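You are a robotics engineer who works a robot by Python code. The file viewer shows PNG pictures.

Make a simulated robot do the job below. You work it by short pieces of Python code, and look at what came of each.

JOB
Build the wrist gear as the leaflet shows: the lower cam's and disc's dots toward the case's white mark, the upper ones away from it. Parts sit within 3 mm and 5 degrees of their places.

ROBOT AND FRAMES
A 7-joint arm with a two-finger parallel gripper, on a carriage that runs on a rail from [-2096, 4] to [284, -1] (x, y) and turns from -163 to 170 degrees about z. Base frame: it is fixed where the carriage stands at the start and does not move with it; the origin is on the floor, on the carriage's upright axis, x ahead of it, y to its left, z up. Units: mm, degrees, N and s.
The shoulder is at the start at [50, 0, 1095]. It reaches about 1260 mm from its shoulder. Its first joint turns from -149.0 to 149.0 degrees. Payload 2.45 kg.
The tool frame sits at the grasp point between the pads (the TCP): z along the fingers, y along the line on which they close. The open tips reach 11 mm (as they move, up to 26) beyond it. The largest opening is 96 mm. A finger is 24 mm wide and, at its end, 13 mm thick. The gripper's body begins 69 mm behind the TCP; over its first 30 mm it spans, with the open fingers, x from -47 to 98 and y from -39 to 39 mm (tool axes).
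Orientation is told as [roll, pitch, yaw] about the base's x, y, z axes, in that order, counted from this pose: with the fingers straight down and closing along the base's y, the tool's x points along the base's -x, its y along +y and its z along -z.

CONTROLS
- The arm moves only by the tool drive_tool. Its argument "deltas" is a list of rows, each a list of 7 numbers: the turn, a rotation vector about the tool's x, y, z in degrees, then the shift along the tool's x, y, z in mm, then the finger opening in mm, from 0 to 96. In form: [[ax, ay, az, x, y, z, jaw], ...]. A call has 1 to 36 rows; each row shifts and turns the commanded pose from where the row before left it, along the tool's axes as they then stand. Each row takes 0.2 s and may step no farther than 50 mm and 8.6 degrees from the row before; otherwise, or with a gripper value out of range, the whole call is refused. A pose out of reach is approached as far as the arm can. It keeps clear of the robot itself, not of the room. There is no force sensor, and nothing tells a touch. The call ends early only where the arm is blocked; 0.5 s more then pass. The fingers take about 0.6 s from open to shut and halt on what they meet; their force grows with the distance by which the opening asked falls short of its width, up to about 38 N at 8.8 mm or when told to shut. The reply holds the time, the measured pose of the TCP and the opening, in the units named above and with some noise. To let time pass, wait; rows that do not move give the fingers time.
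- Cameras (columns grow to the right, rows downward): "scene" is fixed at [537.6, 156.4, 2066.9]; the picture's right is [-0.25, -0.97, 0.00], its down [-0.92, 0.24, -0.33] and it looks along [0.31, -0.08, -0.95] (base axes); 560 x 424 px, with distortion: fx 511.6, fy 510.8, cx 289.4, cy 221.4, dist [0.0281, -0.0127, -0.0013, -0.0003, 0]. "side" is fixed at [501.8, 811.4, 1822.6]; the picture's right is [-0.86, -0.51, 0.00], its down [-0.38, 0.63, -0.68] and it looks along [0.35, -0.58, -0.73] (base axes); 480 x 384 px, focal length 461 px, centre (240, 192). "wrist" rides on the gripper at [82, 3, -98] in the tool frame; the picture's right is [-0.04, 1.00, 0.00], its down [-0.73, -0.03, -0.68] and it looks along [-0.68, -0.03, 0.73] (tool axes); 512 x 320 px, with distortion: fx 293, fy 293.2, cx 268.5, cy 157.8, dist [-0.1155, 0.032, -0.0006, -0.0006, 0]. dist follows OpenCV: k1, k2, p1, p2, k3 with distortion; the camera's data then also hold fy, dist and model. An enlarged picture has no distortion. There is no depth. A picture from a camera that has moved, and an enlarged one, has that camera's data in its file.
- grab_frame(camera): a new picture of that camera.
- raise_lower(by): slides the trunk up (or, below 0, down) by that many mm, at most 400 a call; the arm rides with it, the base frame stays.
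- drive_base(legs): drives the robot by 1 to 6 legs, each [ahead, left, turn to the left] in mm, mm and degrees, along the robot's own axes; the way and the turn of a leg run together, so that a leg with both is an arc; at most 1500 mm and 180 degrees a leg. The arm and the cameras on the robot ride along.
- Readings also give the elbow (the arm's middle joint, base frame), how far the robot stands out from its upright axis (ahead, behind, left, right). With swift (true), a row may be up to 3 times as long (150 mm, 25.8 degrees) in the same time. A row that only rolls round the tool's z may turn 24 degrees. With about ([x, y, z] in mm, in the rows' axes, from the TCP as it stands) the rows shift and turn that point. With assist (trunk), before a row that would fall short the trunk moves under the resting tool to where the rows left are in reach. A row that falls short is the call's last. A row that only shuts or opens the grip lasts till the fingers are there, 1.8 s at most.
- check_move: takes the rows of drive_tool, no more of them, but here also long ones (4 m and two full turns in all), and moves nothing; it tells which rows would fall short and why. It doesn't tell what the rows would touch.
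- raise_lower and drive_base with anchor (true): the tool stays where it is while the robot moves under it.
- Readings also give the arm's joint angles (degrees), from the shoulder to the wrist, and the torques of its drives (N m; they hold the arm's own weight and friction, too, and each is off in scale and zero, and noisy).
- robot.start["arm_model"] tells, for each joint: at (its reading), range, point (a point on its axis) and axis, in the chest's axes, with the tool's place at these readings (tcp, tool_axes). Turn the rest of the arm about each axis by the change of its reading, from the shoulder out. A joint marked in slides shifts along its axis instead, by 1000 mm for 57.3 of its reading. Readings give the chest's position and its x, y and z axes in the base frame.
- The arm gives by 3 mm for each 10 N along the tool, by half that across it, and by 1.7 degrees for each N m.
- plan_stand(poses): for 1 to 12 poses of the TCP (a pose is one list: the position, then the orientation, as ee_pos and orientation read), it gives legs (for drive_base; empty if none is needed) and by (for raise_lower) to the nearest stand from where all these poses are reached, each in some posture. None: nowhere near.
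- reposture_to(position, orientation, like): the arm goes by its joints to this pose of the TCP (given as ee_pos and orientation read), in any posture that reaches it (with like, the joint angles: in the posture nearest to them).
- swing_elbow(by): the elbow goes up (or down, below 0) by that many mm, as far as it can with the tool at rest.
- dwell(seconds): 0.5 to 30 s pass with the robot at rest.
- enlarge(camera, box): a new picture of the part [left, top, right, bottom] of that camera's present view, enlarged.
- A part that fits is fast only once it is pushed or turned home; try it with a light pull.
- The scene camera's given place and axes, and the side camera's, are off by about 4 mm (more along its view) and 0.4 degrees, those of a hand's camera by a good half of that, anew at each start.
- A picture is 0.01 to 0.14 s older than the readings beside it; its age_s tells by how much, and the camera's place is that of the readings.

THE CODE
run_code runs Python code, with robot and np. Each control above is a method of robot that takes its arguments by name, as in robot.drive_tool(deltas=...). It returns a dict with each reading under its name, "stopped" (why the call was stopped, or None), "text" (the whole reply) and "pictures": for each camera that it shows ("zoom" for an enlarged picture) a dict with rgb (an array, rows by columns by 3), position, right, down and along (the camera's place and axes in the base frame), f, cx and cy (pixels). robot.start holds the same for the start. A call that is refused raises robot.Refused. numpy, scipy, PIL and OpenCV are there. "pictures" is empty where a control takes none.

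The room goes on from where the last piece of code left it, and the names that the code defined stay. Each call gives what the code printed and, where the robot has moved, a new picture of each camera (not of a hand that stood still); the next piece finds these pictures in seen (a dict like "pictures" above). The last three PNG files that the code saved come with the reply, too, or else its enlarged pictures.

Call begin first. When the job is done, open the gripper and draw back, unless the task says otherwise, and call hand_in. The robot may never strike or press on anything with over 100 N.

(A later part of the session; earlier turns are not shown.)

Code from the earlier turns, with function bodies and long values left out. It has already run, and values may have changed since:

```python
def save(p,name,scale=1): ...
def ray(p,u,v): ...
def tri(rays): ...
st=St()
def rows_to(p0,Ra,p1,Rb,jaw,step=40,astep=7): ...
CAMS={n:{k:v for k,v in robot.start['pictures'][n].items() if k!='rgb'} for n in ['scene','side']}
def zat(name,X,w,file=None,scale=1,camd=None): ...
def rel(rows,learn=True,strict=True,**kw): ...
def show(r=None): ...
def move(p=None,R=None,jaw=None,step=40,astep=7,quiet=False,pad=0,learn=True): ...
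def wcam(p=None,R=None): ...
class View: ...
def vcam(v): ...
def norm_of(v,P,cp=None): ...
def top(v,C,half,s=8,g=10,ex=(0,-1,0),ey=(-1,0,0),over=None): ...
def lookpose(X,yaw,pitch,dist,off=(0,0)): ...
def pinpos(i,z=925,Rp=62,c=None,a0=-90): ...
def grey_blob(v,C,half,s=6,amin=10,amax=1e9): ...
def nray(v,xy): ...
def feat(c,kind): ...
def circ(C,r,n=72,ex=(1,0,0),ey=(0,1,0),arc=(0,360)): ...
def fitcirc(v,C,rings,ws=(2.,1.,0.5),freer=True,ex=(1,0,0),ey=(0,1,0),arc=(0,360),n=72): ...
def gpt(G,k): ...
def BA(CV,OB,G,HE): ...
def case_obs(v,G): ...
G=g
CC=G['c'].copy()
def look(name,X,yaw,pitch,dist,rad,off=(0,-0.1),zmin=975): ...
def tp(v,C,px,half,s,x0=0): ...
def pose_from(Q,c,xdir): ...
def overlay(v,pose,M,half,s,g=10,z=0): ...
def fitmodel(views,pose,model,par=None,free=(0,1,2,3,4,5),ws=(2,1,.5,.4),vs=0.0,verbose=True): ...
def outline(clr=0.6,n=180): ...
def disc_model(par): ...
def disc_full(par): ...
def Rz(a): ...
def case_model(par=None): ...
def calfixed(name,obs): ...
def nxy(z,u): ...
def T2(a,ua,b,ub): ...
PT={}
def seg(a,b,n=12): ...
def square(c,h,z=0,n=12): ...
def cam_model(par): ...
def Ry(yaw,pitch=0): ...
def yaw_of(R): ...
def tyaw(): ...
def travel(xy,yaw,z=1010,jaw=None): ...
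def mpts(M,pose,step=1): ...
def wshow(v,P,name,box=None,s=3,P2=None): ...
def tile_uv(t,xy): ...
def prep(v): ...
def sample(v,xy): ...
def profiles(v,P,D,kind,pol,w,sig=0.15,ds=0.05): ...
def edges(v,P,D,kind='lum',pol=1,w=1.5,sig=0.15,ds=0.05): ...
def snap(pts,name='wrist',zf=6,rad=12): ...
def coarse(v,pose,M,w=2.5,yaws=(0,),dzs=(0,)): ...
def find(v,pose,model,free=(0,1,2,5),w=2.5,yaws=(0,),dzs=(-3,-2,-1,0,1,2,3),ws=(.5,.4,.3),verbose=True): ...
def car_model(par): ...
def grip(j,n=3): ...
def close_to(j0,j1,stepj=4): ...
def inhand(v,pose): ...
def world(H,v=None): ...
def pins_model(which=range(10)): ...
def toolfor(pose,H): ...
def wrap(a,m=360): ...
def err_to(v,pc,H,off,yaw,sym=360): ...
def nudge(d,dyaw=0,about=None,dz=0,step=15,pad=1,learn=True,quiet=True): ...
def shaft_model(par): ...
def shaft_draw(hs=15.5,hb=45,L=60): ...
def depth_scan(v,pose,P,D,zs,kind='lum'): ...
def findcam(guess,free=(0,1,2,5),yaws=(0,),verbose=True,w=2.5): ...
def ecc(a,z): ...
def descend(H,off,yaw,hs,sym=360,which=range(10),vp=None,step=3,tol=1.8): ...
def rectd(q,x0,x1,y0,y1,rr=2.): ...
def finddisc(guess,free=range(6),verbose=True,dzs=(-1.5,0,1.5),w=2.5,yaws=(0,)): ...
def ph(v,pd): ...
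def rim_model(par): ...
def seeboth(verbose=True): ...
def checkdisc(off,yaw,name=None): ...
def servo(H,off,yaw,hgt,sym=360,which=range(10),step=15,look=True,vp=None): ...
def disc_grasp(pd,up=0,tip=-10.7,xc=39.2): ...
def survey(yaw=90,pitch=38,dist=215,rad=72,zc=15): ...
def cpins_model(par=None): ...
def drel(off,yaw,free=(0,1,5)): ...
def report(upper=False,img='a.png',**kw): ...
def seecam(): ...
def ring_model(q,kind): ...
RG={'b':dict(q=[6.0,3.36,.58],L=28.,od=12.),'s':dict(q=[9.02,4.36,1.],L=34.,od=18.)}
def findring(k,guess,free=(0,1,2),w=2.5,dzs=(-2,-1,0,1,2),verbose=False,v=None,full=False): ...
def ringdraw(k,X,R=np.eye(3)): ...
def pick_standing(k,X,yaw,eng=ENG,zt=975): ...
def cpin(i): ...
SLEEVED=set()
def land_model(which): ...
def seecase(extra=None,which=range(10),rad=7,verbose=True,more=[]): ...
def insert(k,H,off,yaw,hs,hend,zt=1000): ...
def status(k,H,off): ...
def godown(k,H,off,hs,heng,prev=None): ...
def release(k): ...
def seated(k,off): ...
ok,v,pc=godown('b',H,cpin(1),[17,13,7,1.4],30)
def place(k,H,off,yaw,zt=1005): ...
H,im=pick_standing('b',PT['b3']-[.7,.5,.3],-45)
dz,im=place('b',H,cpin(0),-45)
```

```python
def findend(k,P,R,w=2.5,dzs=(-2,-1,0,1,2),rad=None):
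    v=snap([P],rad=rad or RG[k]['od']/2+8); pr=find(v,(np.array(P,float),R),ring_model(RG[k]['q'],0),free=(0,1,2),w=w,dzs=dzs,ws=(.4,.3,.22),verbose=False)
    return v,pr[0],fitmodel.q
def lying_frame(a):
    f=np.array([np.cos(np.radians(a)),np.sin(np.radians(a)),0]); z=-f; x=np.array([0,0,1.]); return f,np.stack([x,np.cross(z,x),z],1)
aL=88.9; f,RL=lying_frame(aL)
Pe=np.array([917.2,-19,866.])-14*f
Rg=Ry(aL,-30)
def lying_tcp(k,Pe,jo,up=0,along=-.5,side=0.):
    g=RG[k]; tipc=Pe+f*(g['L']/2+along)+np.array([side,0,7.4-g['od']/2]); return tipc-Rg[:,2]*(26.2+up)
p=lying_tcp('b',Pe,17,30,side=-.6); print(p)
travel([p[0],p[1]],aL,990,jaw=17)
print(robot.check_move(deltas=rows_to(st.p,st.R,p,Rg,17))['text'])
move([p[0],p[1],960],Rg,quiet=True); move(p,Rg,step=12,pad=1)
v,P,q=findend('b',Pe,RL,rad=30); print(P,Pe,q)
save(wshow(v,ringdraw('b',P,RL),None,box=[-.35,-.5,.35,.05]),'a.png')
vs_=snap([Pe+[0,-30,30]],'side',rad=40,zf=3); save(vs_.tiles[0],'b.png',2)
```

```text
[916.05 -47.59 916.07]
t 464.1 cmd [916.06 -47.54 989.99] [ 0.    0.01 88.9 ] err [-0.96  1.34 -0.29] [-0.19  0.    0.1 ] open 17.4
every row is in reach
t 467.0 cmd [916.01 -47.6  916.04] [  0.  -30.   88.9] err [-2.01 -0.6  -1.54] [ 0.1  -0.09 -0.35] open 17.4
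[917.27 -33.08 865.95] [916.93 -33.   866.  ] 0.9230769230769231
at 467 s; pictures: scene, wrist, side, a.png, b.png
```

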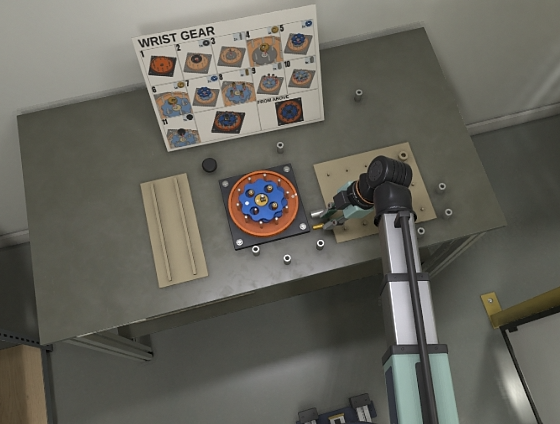

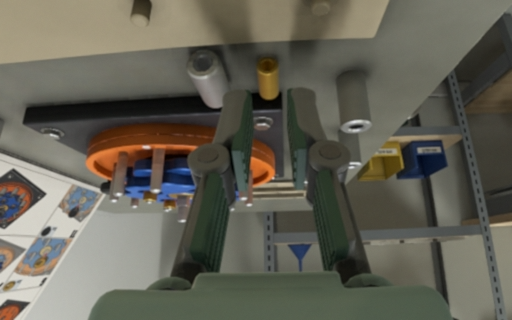

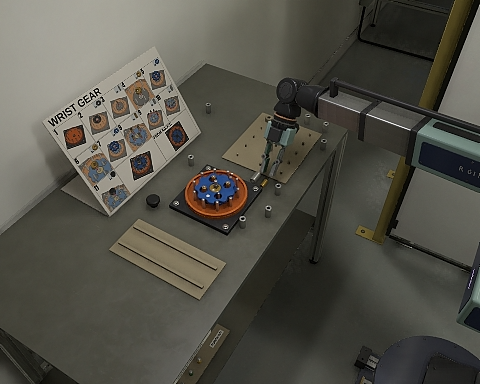

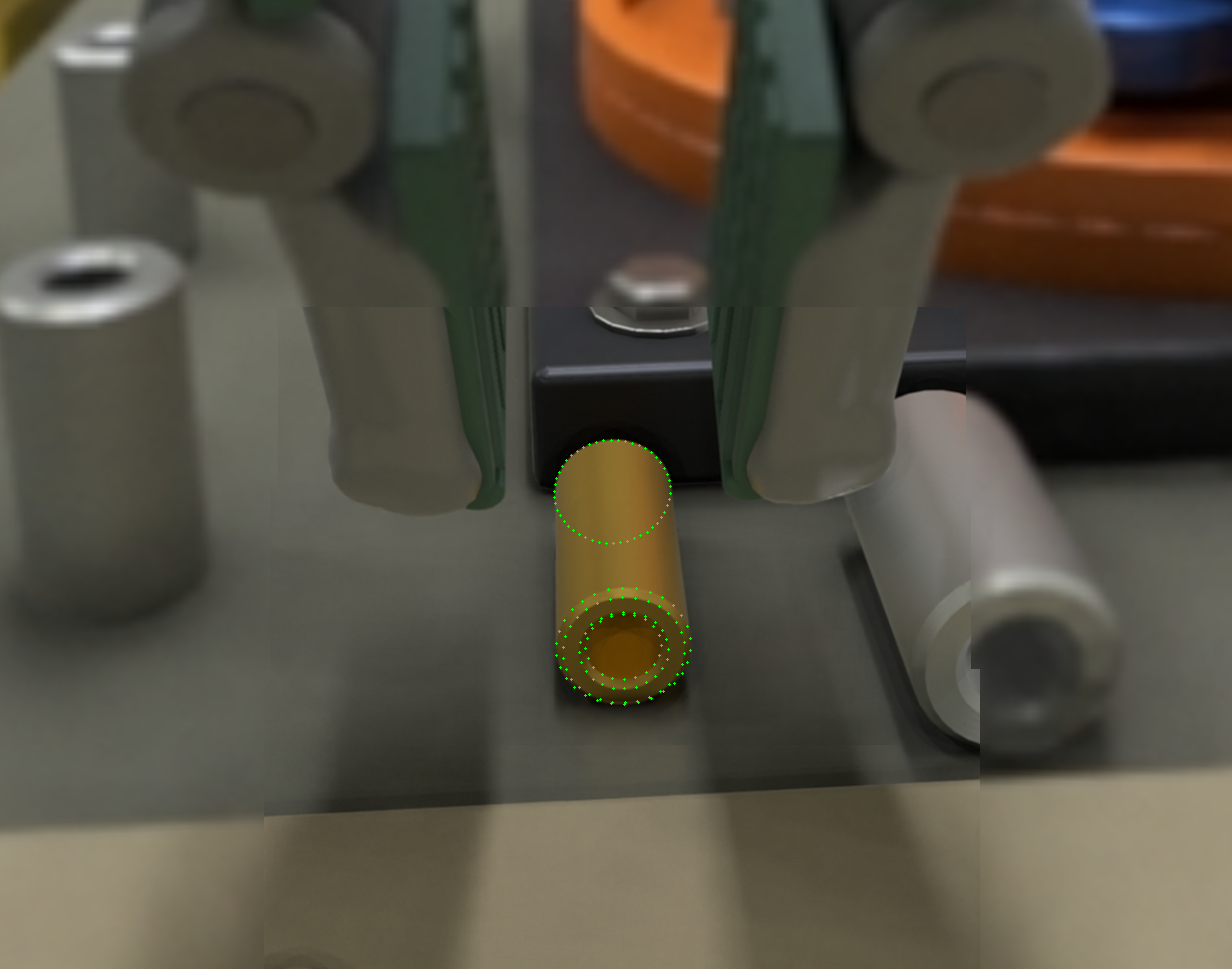

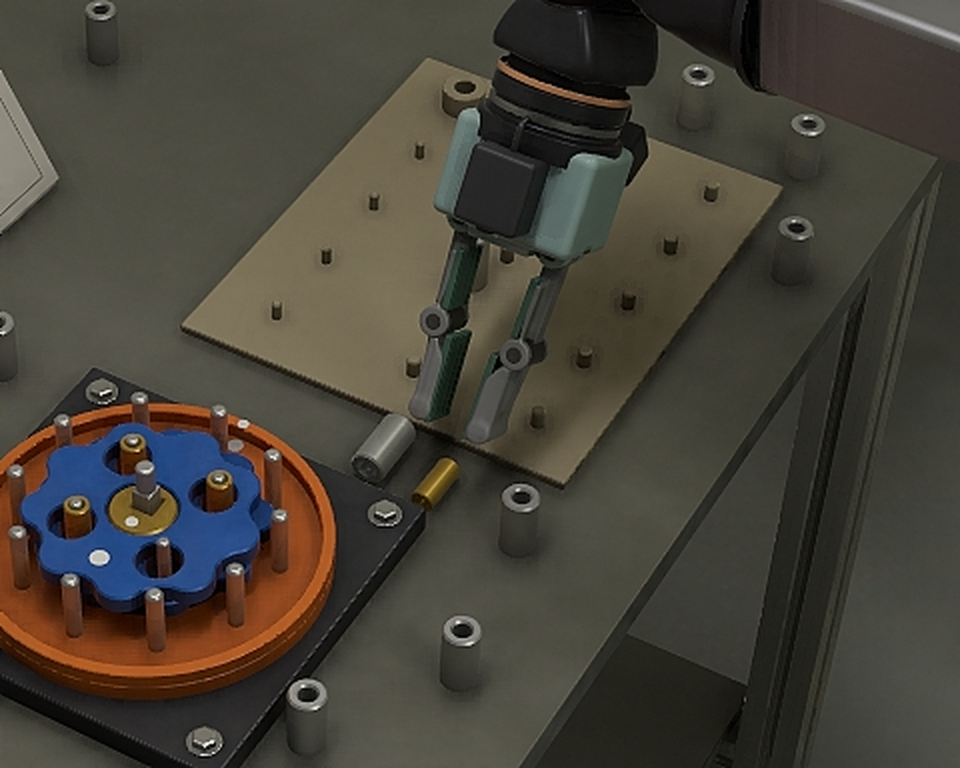

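```python
move(lying_tcp('b',P,17,10,side=-.6),step=7,pad=1,quiet=True)
v,P,q=findend('b',P,RL); print(P,q)
move(lying_tcp('b',P,17,0,side=-.6),step=4,pad=1)
v,P,q=findend('b',P,RL,rad=25); print(P,q,lying_tcp('b',P,17,0,side=-.6)-st.p)
save(wshow(v,ringdraw('b',P,RL),None,box=[-.3,-.4,.3,.05]),'a.png')
```

```text
[917.28 -33.39 865.28] 0.9471153846153846
t 469.0 cmd [916.65 -32.95 889.35] [ -0.   -29.99  88.89] err [-1.05  0.45  0.25] [ 0.11 -0.09 -0.34] open 17.4
[917.53 -32.94 865.52] 0.9519230769230769 [0.29 0.4  0.26]
at 469 s; pictures: scene, wrist, side, a.png
```

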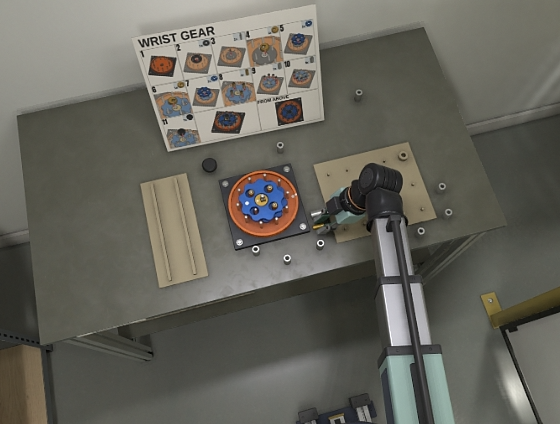

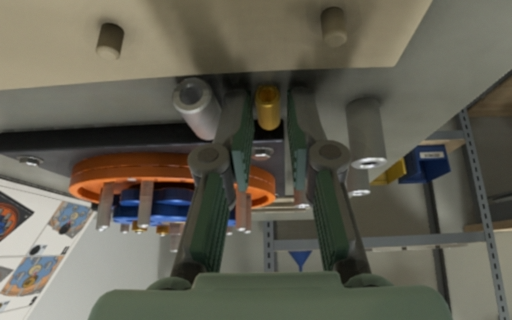

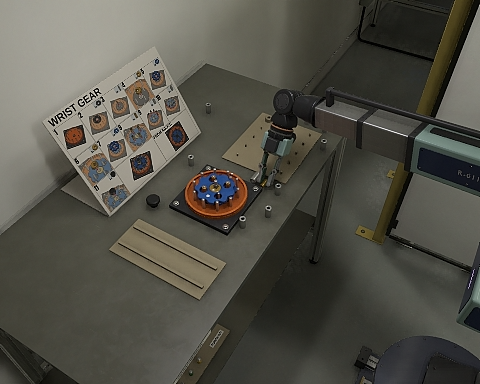

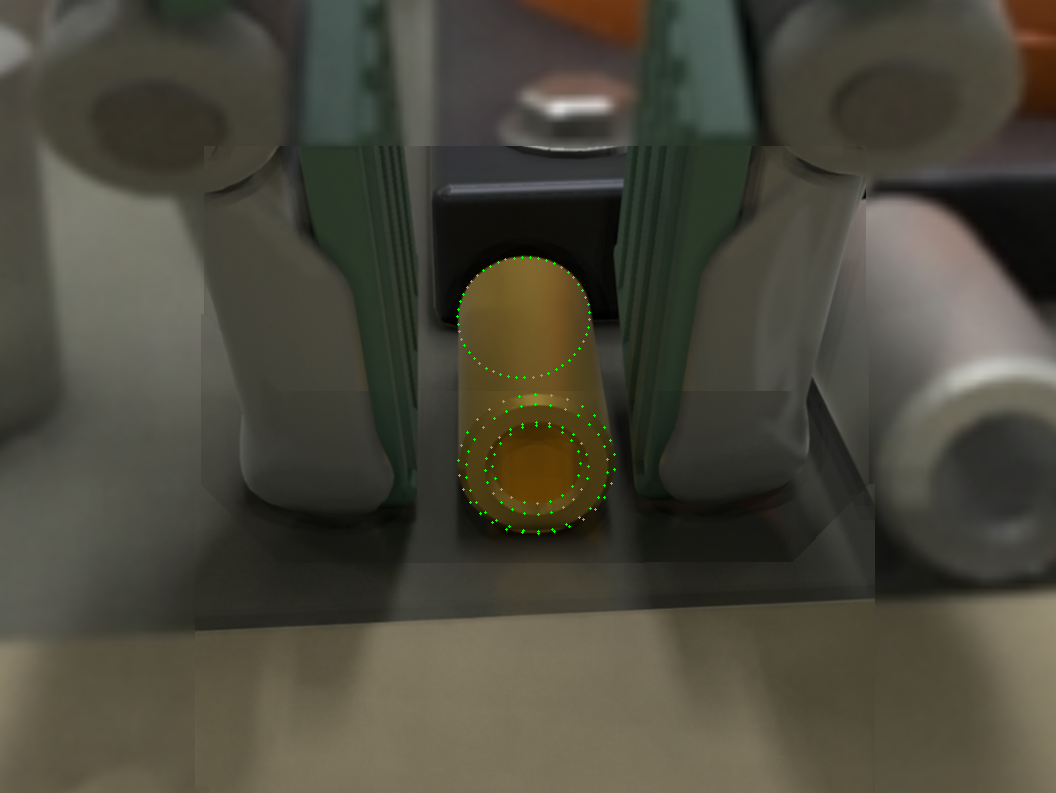

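```python
nudge([.7,0])
close_to(17,3,3.4)
move(st.p+[0,0,10],step=4,quiet=True); move(st.p+[0,-10,50],step=20,pad=1)
v,P,q=findend('b',P+[0,-10,60],RL,rad=25); print(P,q)
HL=(v.R.T@(P-v.p),v.R.T@RL); print(HL[0])
save(wshow(v,ringdraw('b',P,RL),None,box=[-.3,-.4,.3,.05]),'a.png')
Rp=Ry(90,60); print(Rp@HL[1][:,2])
SP_=np.array([1140,-290,860+28.]); pp=SP_-Rp@HL[0]; print(pp)
rows=rows_to(st.p,st.R,np.array([1000,-150,1010.]),Ry(90,0),3,150,25)+rows_to(np.array([1000,-150,1010.]),Ry(90,0),pp+[0,0,90],Rp,3,150,25)+rows_to(pp+[0,0,90],Rp,pp,Rp,3,150,25)
print(robot.check_move(deltas=rows)['text'])
```

```text
grip 3 -> 11.9
t 473.3 cmd [917.29 -42.86 949.1 ] [ -0.03 -29.99  88.89] err [-1.89 -0.34 -1.8 ] [ 0.1  -0.15 -0.08] open 11.9
[917.35 -43.04 925.75] 0.9807692307692307
[11.85 -0.02 20.12]
[0. 0. 1.]
[1139.98 -266.65  887.8 ]
every row is in reach
at 473 s; pictures: scene, wrist, side, a.png
```

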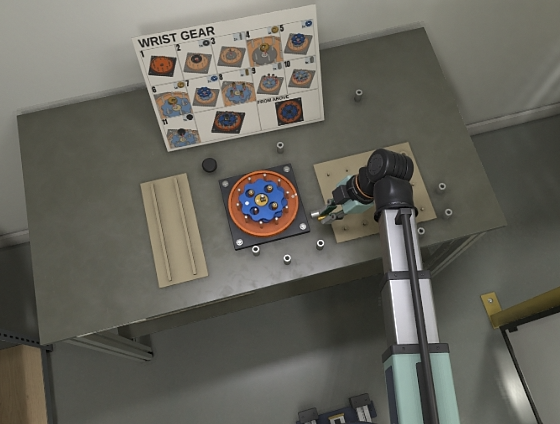

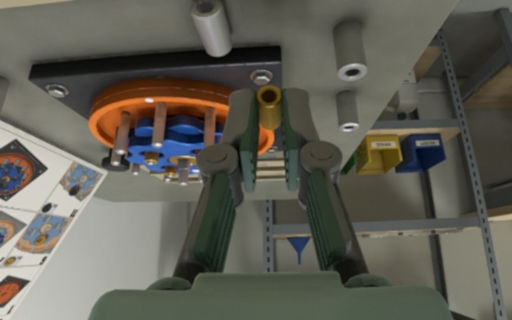

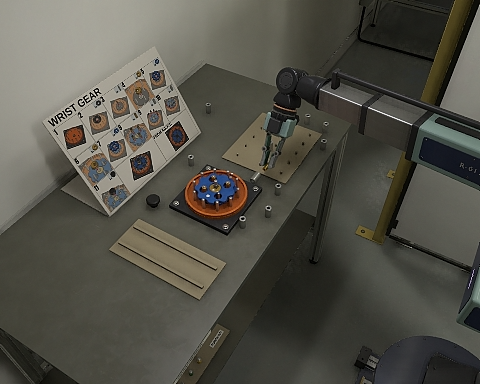

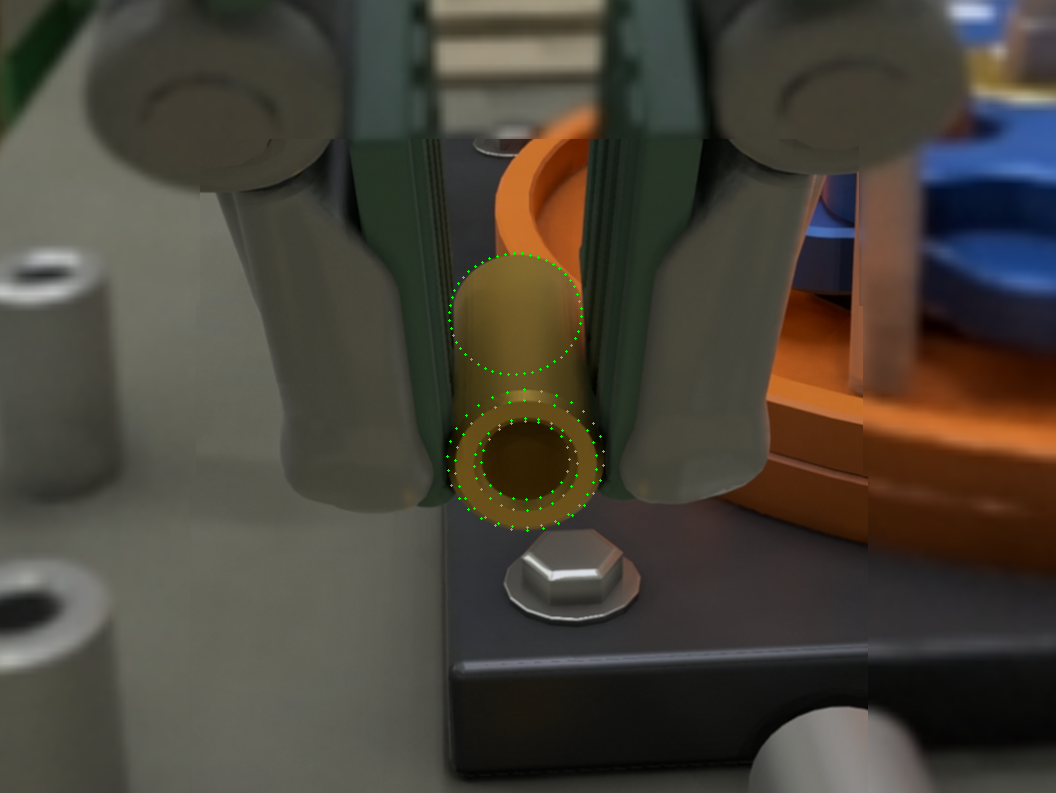

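```python
for a,b in (((316,5),(156,46)),((132,38),(45,117))): print(tri([ray(CAMS['scene'],*a),ray(CAMS['side'],*b)]))
SP_=np.array([1125,-290,860+28.]); pp=SP_-Rp@HL[0]
move([1000,-150,1010.],Ry(90,0),quiet=True); move(pp+[0,0,100],Rp,astep=6,quiet=True); move(pp+[0,0,25],step=20,pad=1); st.yaw=90
w=world(HL); v,P,q=findend('b',w[0],w[1],rad=25); print(v.R.T@(P-v.p),q)
save(wshow(v,ringdraw('b',P,w[1]),None,box=[-.3,-.4,.3,.05]),'a.png')
zat('side',pp+[0,60,40],170,'b.png',2); print(st.last['joint angles'])
```

```text
(array([1345.19, -121.81, 1127.51]), [0.45188581812299883, 0.45188581812281214])
(array([1351.86,  293.28, 1141.06]), [0.8942808152428818, 0.8942808152425411])
t 479.0 cmd [1125.   -266.61  912.77] [-0.02 60.   89.98] err [ 0.2   0.71 -0.07] [-0.1  -0.24  0.23] open 11.9
[11.82 -0.01 20.17] 0.9951923076923077
[5.2, 78.5, 12.2, 12.2, -61.3, -79.6, -82.4]
at 479 s; pictures: scene, wrist, side, a.png, b.png
```

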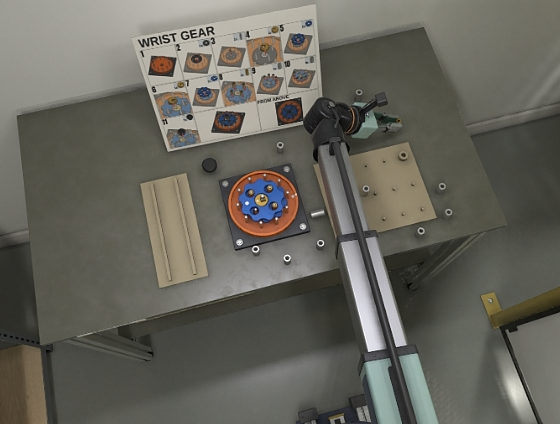

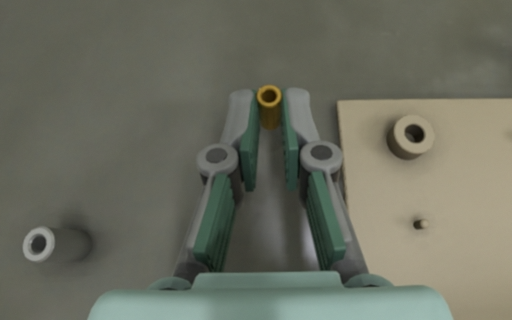

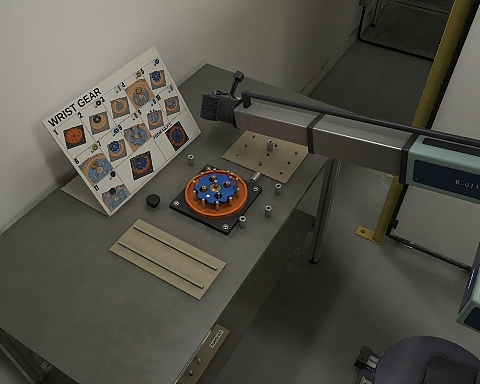

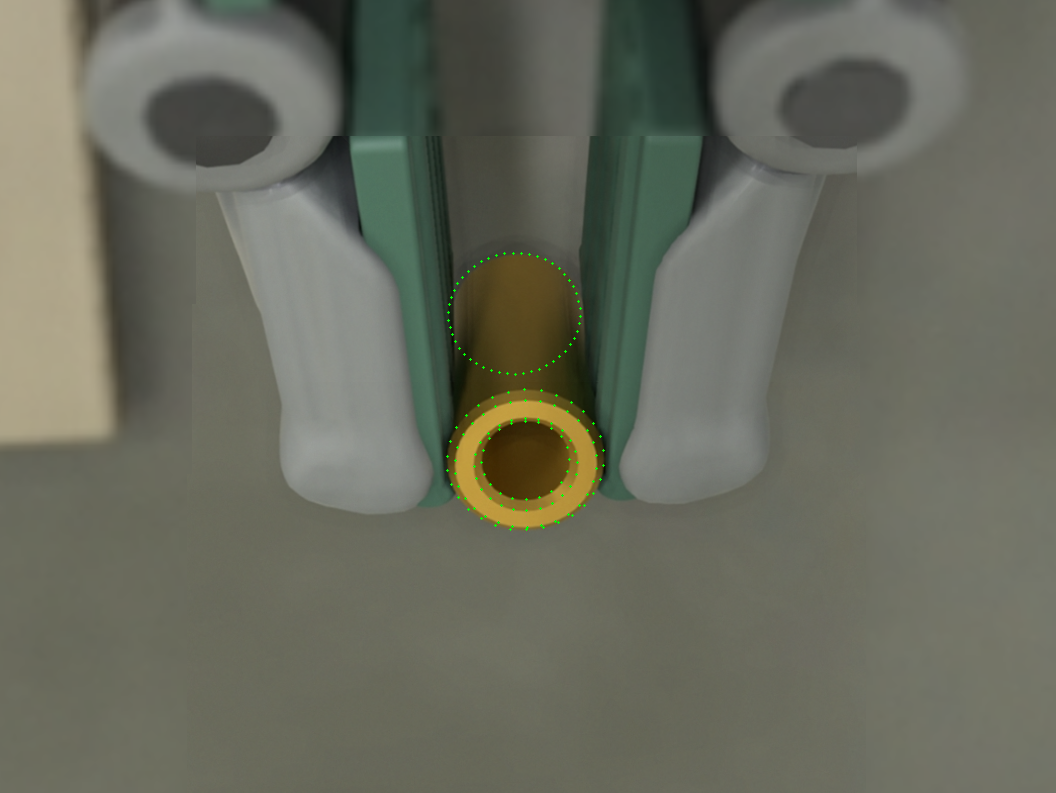

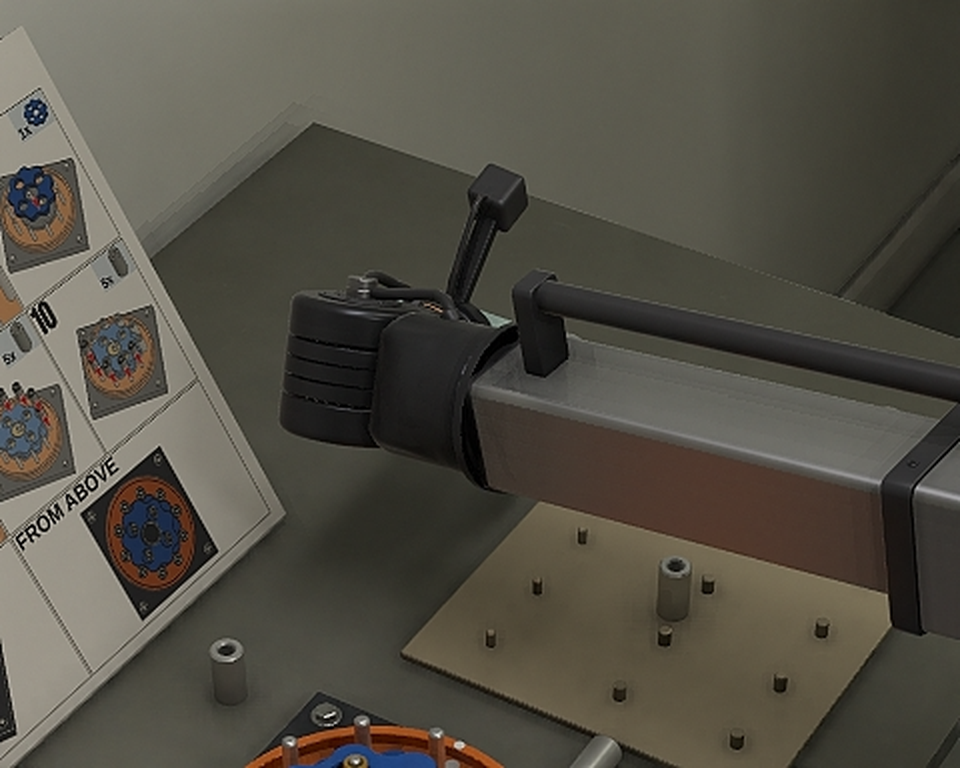

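```python
def stand(k,pp):
    od=RG[k]['od']
    move(pp+[0,0,4],step=6,pad=1,quiet=True); move(pp+[0,0,-1.3],step=1.5,pad=2,learn=False)
    w=world(HL); v,P,q=findend(k,w[0],w[1]); print(v.R.T@(P-v.p),q)
    rel([[0,0,0,0,0,0,j] for j in (od-5,od-2,od+1.5,od+5,od+9,od+14,od+14,od+14)],learn=False)
    nudge([0,0],dz=3); move(st.p-st.R[:,2]*20+[0,0,12],step=8,quiet=True); move(st.p+[0,0,30],pad=1)
stand('b',pp)
v,P,q=findring('b',SP_,w=3.5,full=True); print(P,q); save(wshow(v,ringdraw('b',P),None),'a.png',2)
```

```text
t 481.4 cmd [1124.98 -266.65  886.5 ] [-0.04 60.   89.97] err [-0.68 -1.05  1.3 ] [-0.1  -0.23  0.23] open 11.9
[11.82 -0.01 20.17] 0.9903846153846154
t 486.7 cmd [1124.96 -249.29  941.42] [-0.05 59.99 89.97] err [-0.16 -0.01 -0.62] [-0.01 -0.02  0.17] open 25.9
[1124.87 -290.75  887.38] 1.0
at 487 s; pictures: scene, wrist, side, a.png
```

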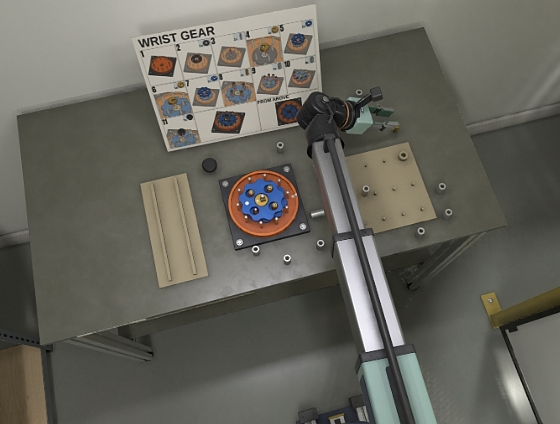

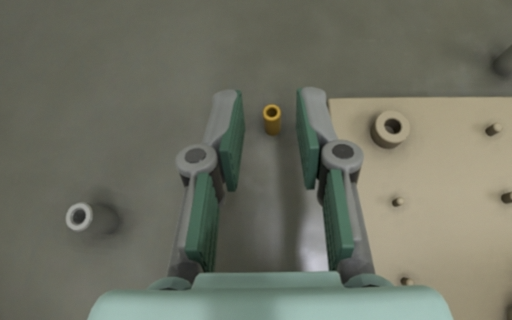

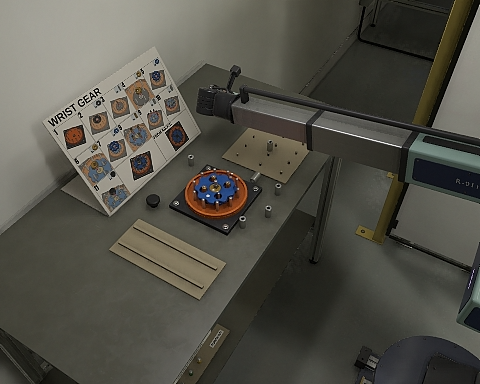

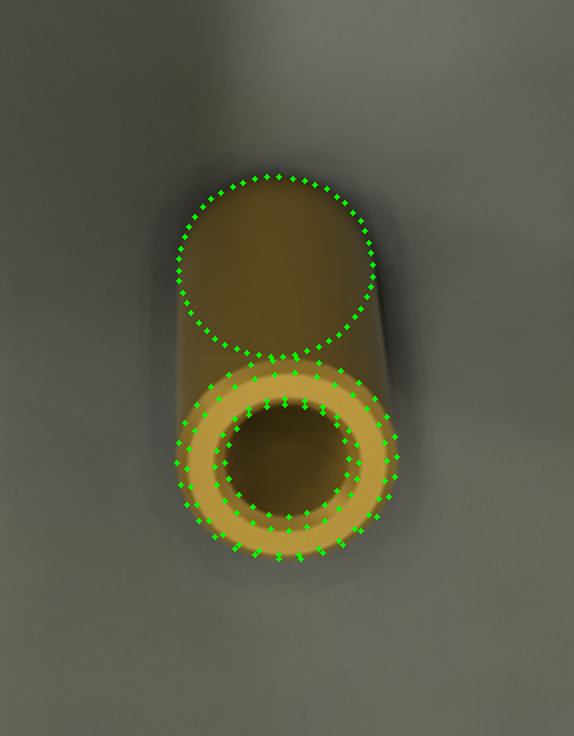

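```python
move([1110,-270,990],Ry(90),astep=6,quiet=True); st.yaw=90
H,im=pick_standing('b',P,-45); save(im,'a.png',1.5)
dz,im=place('b',H,cpin(2),-45); save(im,'b.png',1.5)
```

```text
t 493.7 cmd [1124.87 -290.74  975.06] [  0.  -0. -45.] err [-0.67  0.04  2.04] [-0.14  0.    0.2 ] open 25.9
seen [1124.63 -289.95  886.32] q 1.00
before grip [-0.62  0.13 18.22] q 1.00
grip 4.0 -> 11.7
in hand [-0.57 -0.05 17.85] q 0.98
t 503.6 cmd [ 979.25  122.18 1005.07] [  0.01   0.01 -45.  ] err [-0.55 -1.48  1.63] [ 0.13  0.   -0.  ] open 11.7
h 44.1 xy [0.68 0.59] q 0.79 slip [ 0.02 -0.02] 0.92 dz 2.1
h 33.9 xy [0.7  0.27] q 0.79 slip [ 0.02 -0.01] 0.92 dz 0.4
h 33.0 xy [0.66 0.29] q 0.79 slip [ 0.02 -0.01] 0.92 dz 2.6
h 24.7 xy [-0.36 -0.26] q 0.77 slip [ 0.01 -0.01] 0.91 dz 1.7
h 17.4 xy [-0.39 -0.19] q 0.76 slip [ 0.01 -0.01] 0.94 dz 1.4
h 7.0 xy [-0.26 -0.2 ] q 0.77 slip [ 0.01 -0.02] 0.92 dz 1.3
h 2.1 xy [-0.25 -0.23] q 0.78 slip [ 0.   -0.01] 0.92 dz 1.5
seat: by scale [0.12 0.39 0.48] on the pin axis [0.26 0.25 0.1 ] q 0.73 0.92
at 515 s; pictures: scene, wrist, side, a.png, b.png
```

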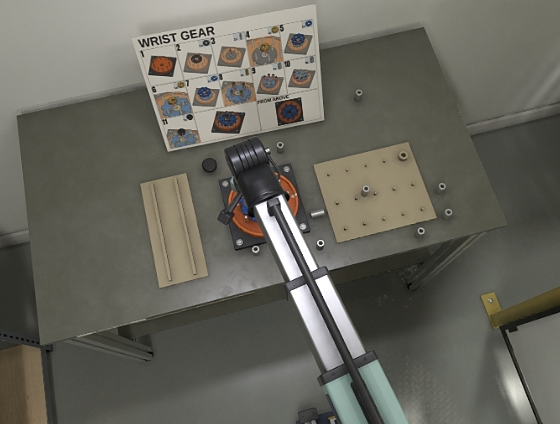

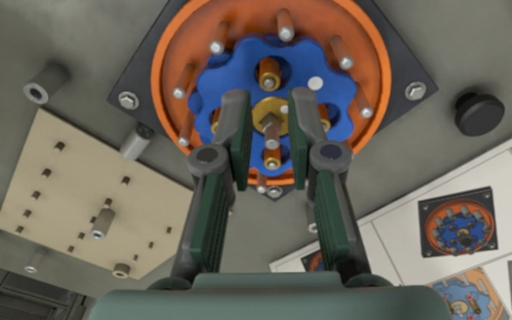

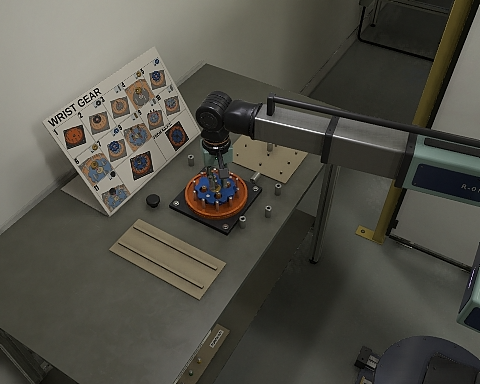

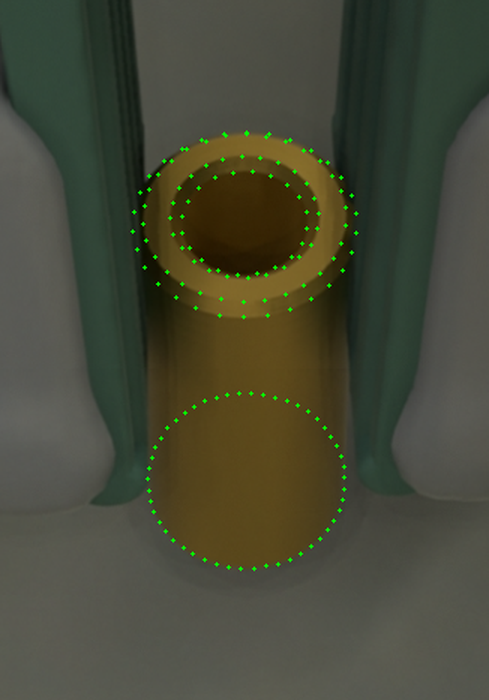

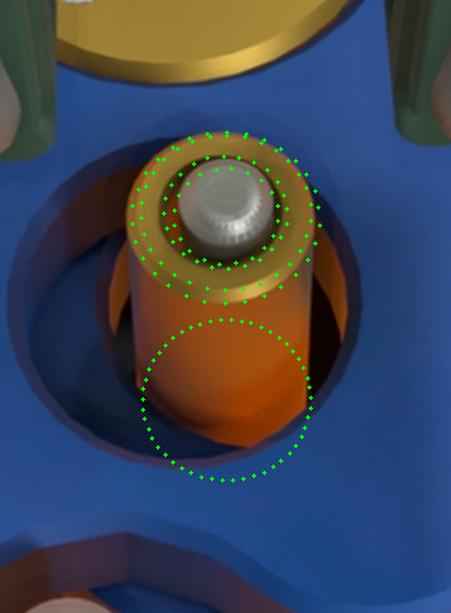

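```python
v,pc,pd,pk,pr=report(True,yaw=-90,img=None)
def spin(i): return pinpos(i,G['c'][2]+26.1,G['Rp'],G['c'],G['a0'])-G['c']
SYAW=[-90,-54,-18,18,54,-90,-54,-18,18,54]
def release(k):
    od=RG[k]['od']; rel([[0,0,0,0,0,0,j] for j in (od-3,od+1,od+5,od+5,od+5)],learn=False)
    nudge([0,0],dz=14,step=5,pad=0); nudge([0,0],dz=22,step=20)
def do_sleeve(X,i,pyaw=None):
    global H
    H,im1=pick_standing('s',np.array(X,float),SYAW[i] if pyaw is None else pyaw)
    dz,im2=place('s',H,spin(i),SYAW[i])
    if dz is not None: SLEEVED.add(i)
    return dz,im1,im2
move([1040,60,1000],Ry(-90),quiet=True)
dz,im1,im2=do_sleeve([1145.5,18,893.5],0); save(im1,'a.png',1.3); save(im2,'b.png',1.3)
```

```text
fit p [1004.07   98.47  890.41] rot [ 0.    0.   -0.09] par [] rms 0.062 inl 0.78 
upper disc [ 0.13  3.52 19.35] 0.36397962204665646 0.6614906832298136 [-0.13  0.11]
cam2 [-0.14  4.   19.79] 1.267183995862183 0.9733333333333334
carrier [ 1.06  0.15 -0.4 ] 0.0068821743489593246 0.4895833333333333
t 521.2 cmd [1145.48   17.99  975.03] [  0.   0. -90.] err [ 0.82 -0.29  1.17] [-0.1  0.1  0.2] open 31.7
seen [1145.33   18.62  890.8 ] q 0.98
before grip [-0.52 -0.48 17.78] q 0.99
grip 10.0 -> 18.1
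in hand [ 0.13 -0.12 18.16] q 0.94
t 530.5 cmd [1003.52   36.23 1005.02] [  0.  -0. -90.] err [ 0.38 -0.43  0.58] [-0.2  0.   0.2] open 18.1
h 48.5 xy [-0.05  0.17] q 0.83 slip [0.01 0.01] 0.92 dz -0.0
h 40.4 xy [ 0.65 -0.05] q 0.83 slip [0.02 0.02] 0.93 dz -1.2
h 38.8 xy [-0.34  0.18] q 0.84 slip [0.01 0.02] 0.93 dz 1.3
h 30.8 xy [-0.18  0.23] q 0.79 slip [0.01 0.02] 0.93 dz 0.5
h 24.7 xy [-0.13  0.21] q 0.86 slip [0.02 0.01] 0.91 dz 1.1
h 13.1 xy [-0.15  0.26] q 0.88 slip [0.01 0.02] 0.93 dz -0.4
h 3.3 xy [-0.07  0.24] q 0.82 slip [-0.01  0.01] 0.95 dz -1.2
seat: by scale [-0.14 -0.65 -0.72] on the pin axis [-0.12  0.    0.52] q 0.82 0.97
at 542 s; pictures: scene, wrist, side, a.png, b.png
```

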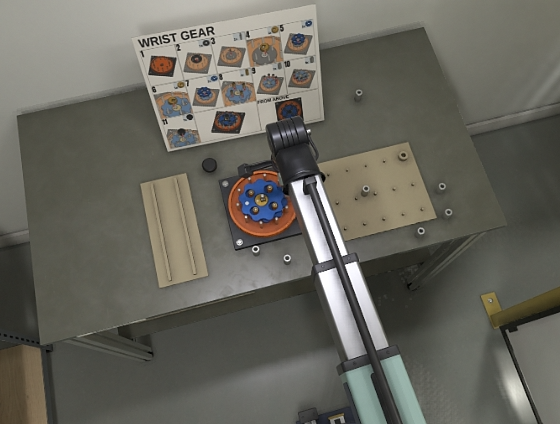

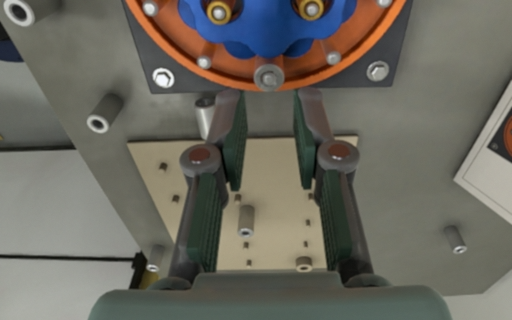

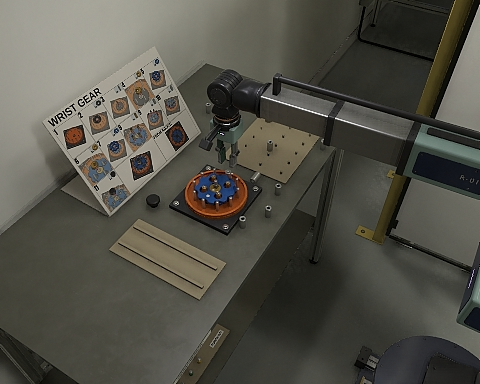

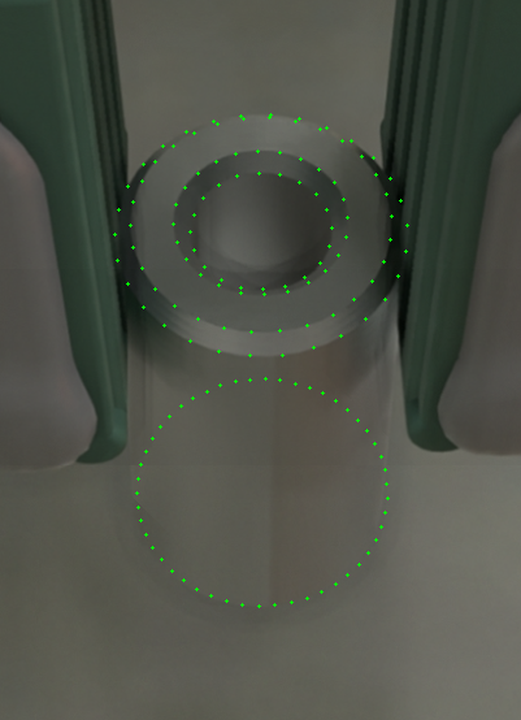

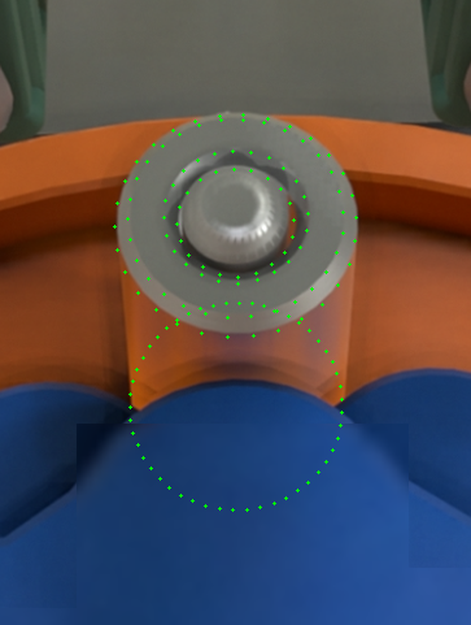

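```python
def hcat(ims):
    h=max(i.shape[0] for i in ims); return np.hstack([np.pad(i,((0,h-i.shape[0]),(0,4),(0,0))) for i in ims])
def batch(jobs):
    ims=[]
    try:
        for X,i,py in jobs:
            dz,im1,im2=do_sleeve(X,i,py); ims+=[im1,im2]; print('--- pin',i,dz)
            if dz is None or abs(dz)>1.5: break
    finally:
        if ims: save(hcat(ims),'a.png')
batch([(PT['sl5']-[0,.5,.3],1,0),(PT['sl6']-[0,.5,1.5],2,-18)])
```

```text
t 544.9 cmd [1242.34 -222.73  975.03] [ 0. -0.  0.] err [ 0.36 -0.47  0.87] [0.2 0.  0.1] open 32.7
seen [1243.4  -222.35  892.1 ] q 0.97
before grip [ 0.37 -0.22 19.04] q 0.96
grip 10.0 -> 18.1
in hand [ 0.43 -0.06 18.92] q 0.94
t 554.3 cmd [1040.18   47.75 1005.01] [ -0.   0. -54.] err [ 0.02  0.45 -0.01] [-0.06  0.08 -0.  ] open 18.1
h 49.1 xy [0.84 0.08] q 0.88 slip [-0.01 -0.  ] 0.93 dz 1.2
h 40.4 xy [-0.37 -0.34] q 0.82 slip [-0.01 -0.  ] 0.93 dz 3.0
h 37.9 xy [-0.39 -0.33] q 0.78 slip [-0.01  0.  ] 0.93 dz 1.4
h 31.4 xy [-0.19  0.33] q 0.77 slip [-0.  0.] 0.94 dz 1.5
h 24.4 xy [0.25 0.16] q 0.76 slip [-0.01  0.  ] 0.96 dz 0.7
h 13.9 xy [0.06 0.11] q 0.77 slip [-0.02  0.  ] 0.95 dz 2.0
h 2.5 xy [0.15 0.23] q 0.81 slip [-0.04 -0.01] 0.98 dz 0.2
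seat: by scale [-0.11 -0.2  -0.76] on the pin axis [-0.17 -0.11 -0.56] q 0.86 0.91
--- pin 1 -0.5558425846862747
t 567.3 cmd [ 971.4  -156.22  975.05] [  0.   0. -18.] err [-0.1   0.82  0.65] [ 0.32 -0.31  0.1 ] open 32.2
seen [ 972.23 -156.22  897.79] q 0.99
before grip [ 0.91 -0.79 18.16] q 0.99
grip 10.0 -> 17.6
in hand [-0.15 -0.05 18.02] q 0.96
t 576.9 cmd [1062.39   79.07 1005.03] [ -0.  -0. -18.] err [0.81 0.53 0.37] [ 0.1  -0.03 -0.2 ] open 17.6
h 48.5 xy [ 0.34 -0.58] q 0.72 slip [-0.01  0.  ] 0.95 dz 0.0
h 39.7 xy [-0.93 -0.21] q 0.65 slip [-0.01  0.  ] 0.96 dz 0.1
h 38.3 xy [0.46 0.58] q 0.67 slip [-0.01  0.  ] 0.95 dz -0.6
h 32.5 xy [-0.05 -0.27] q 0.71 slip [-0.01  0.  ] 0.95 dz 1.7
h 23.6 xy [-0.24 -0.16] q 0.80 slip [-0.01  0.01] 0.92 dz 0.1
h 14.4 xy [-0.23 -0.15] q 0.81 slip [-0.02  0.  ] 0.97 dz 1.2
h 3.2 xy [-0.16 -0.04] q 0.83 slip [-0.04 -0.  ] 0.96 dz 1.3
seat: by scale [-0.02  0.03 -0.96] on the pin axis [ 0.01  0.02 -1.01] q 0.78 0.94
--- pin 2 -1.0097025477328998
at 589 s; pictures: scene, wrist, side, a.png
```

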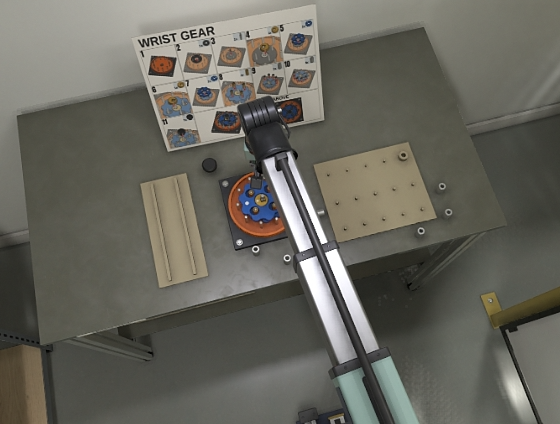

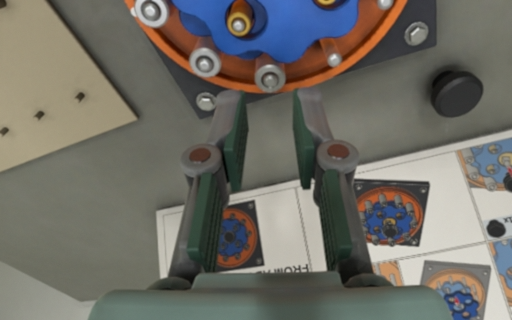

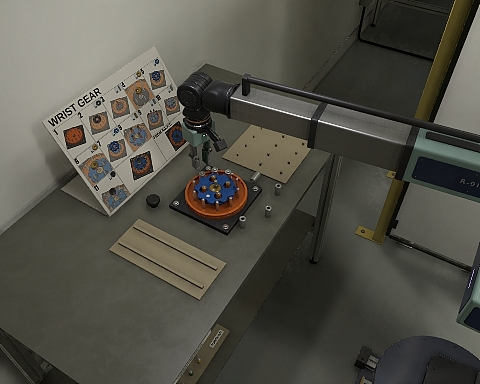

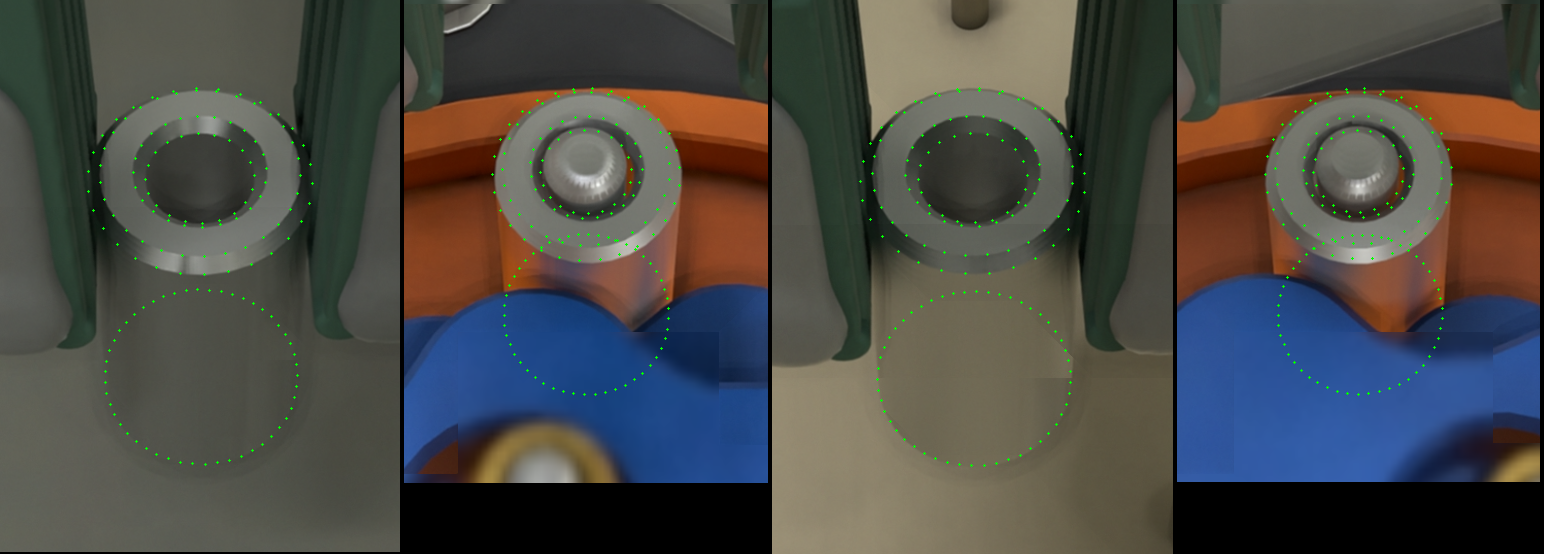

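```python
SLZ=25.4
batch([(PT['sl7']+[0,-.5,.5],3,18),(PT['sl8']+[0,-.5,.2],4,18)])
```

```text
t 591.6 cmd [ 931.41 -341.67  975.01] [-0. -0. 18.] err [-1.61 -0.43  0.49] [ 0.03 -0.09  0.  ] open 31.6
seen [ 932.39 -341.27  893.23] q 0.99
before grip [ 0.27 -0.36 18.75] q 0.99
grip 10.0 -> 17.7
in hand [ 0.18 -0.08 18.71] q 0.96
t 601.4 cmd [1062.7   117.38 1004.95] [-0.01  0.   18.  ] err [-1.5  -0.18 -2.35] [-0.09 -0.03 -0.  ] open 17.7
h 46.6 xy [1.34 0.03] q 0.74 slip [-0.01 -0.01] 0.94 dz -2.1
h 40.8 xy [0.2  0.32] q 0.72 slip [-0.01 -0.01] 0.94 dz -0.9
h 38.5 xy [-0.   -0.59] q 0.74 slip [-0.01 -0.01] 0.94 dz -1.0
h 32.0 xy [-0.51 -0.17] q 0.76 slip [-0.01 -0.01] 0.95 dz -0.8
h 23.9 xy [-0.07  0.05] q 0.83 slip [-0.01 -0.01] 0.95 dz -0.3
h 13.6 xy [-0.3  0.2] q 0.87 slip [-0.01 -0.01] 0.96 dz 0.8
h 3.9 xy [-0.22  0.11] q 0.88 slip [ 0.02 -0.01] 0.97 dz 1.2
seat: by scale [ 0.54 -0.14 -1.13] on the pin axis [ 0.08 -0.28 -0.23] q 0.77 0.95
--- pin 3 -0.2293549626958793
t 616.3 cmd [ 862.6  -332.73  974.93] [ 0.   -0.01 17.99] err [-1.4   2.23 -1.83] [ 0.02 -0.09  0.01] open 32.2
seen [ 864.37 -332.98  893.9 ] q 0.99
before grip [-0.32  0.1  19.  ] q 1.00
grip 10.0 -> 18.1
note: off by [-1.93  2.2  -1.96] [-0.09 -0.1   0.03]
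in hand [-0.18 -0.09 18.7 ] q 0.95
t 626.3 cmd [1040.02  148.2  1005.02] [-0. -0. 54.] err [-0.02  0.5  -0.12] [-0.14 -0.02  0.1 ] open 18.1
h 47.8 xy [ 0.51 -0.49] q 0.73 slip [-0.01 -0.  ] 0.94 dz 0.1
h 40.4 xy [ 0.28 -0.4 ] q 0.69 slip [-0.01  0.  ] 0.93 dz 0.3
h 38.1 xy [ 0.39 -0.12] q 0.70 slip [-0.01  0.  ] 0.94 dz -0.1
h 32.8 xy [0.25 0.15] q 0.75 slip [-0.01 -0.  ] 0.93 dz 1.8
h 23.5 xy [ 0.02 -0.14] q 0.76 slip [-0.01 -0.  ] 0.92 dz 1.2
h 13.0 xy [-0.13  0.02] q 0.78 slip [-0.02  0.  ] 0.92 dz -0.0
h 3.2 xy [ 0.02 -0.07] q 0.87 slip [ 0.   -0.01] 0.89 dz -0.3
seat: by scale [ 0.33  0.29 -0.96] on the pin axis [ 0.07 -0.05 -0.16] q 0.69 0.97
--- pin 4 -0.15627848632198038
at 638 s; pictures: scene, wrist, side, a.png
```

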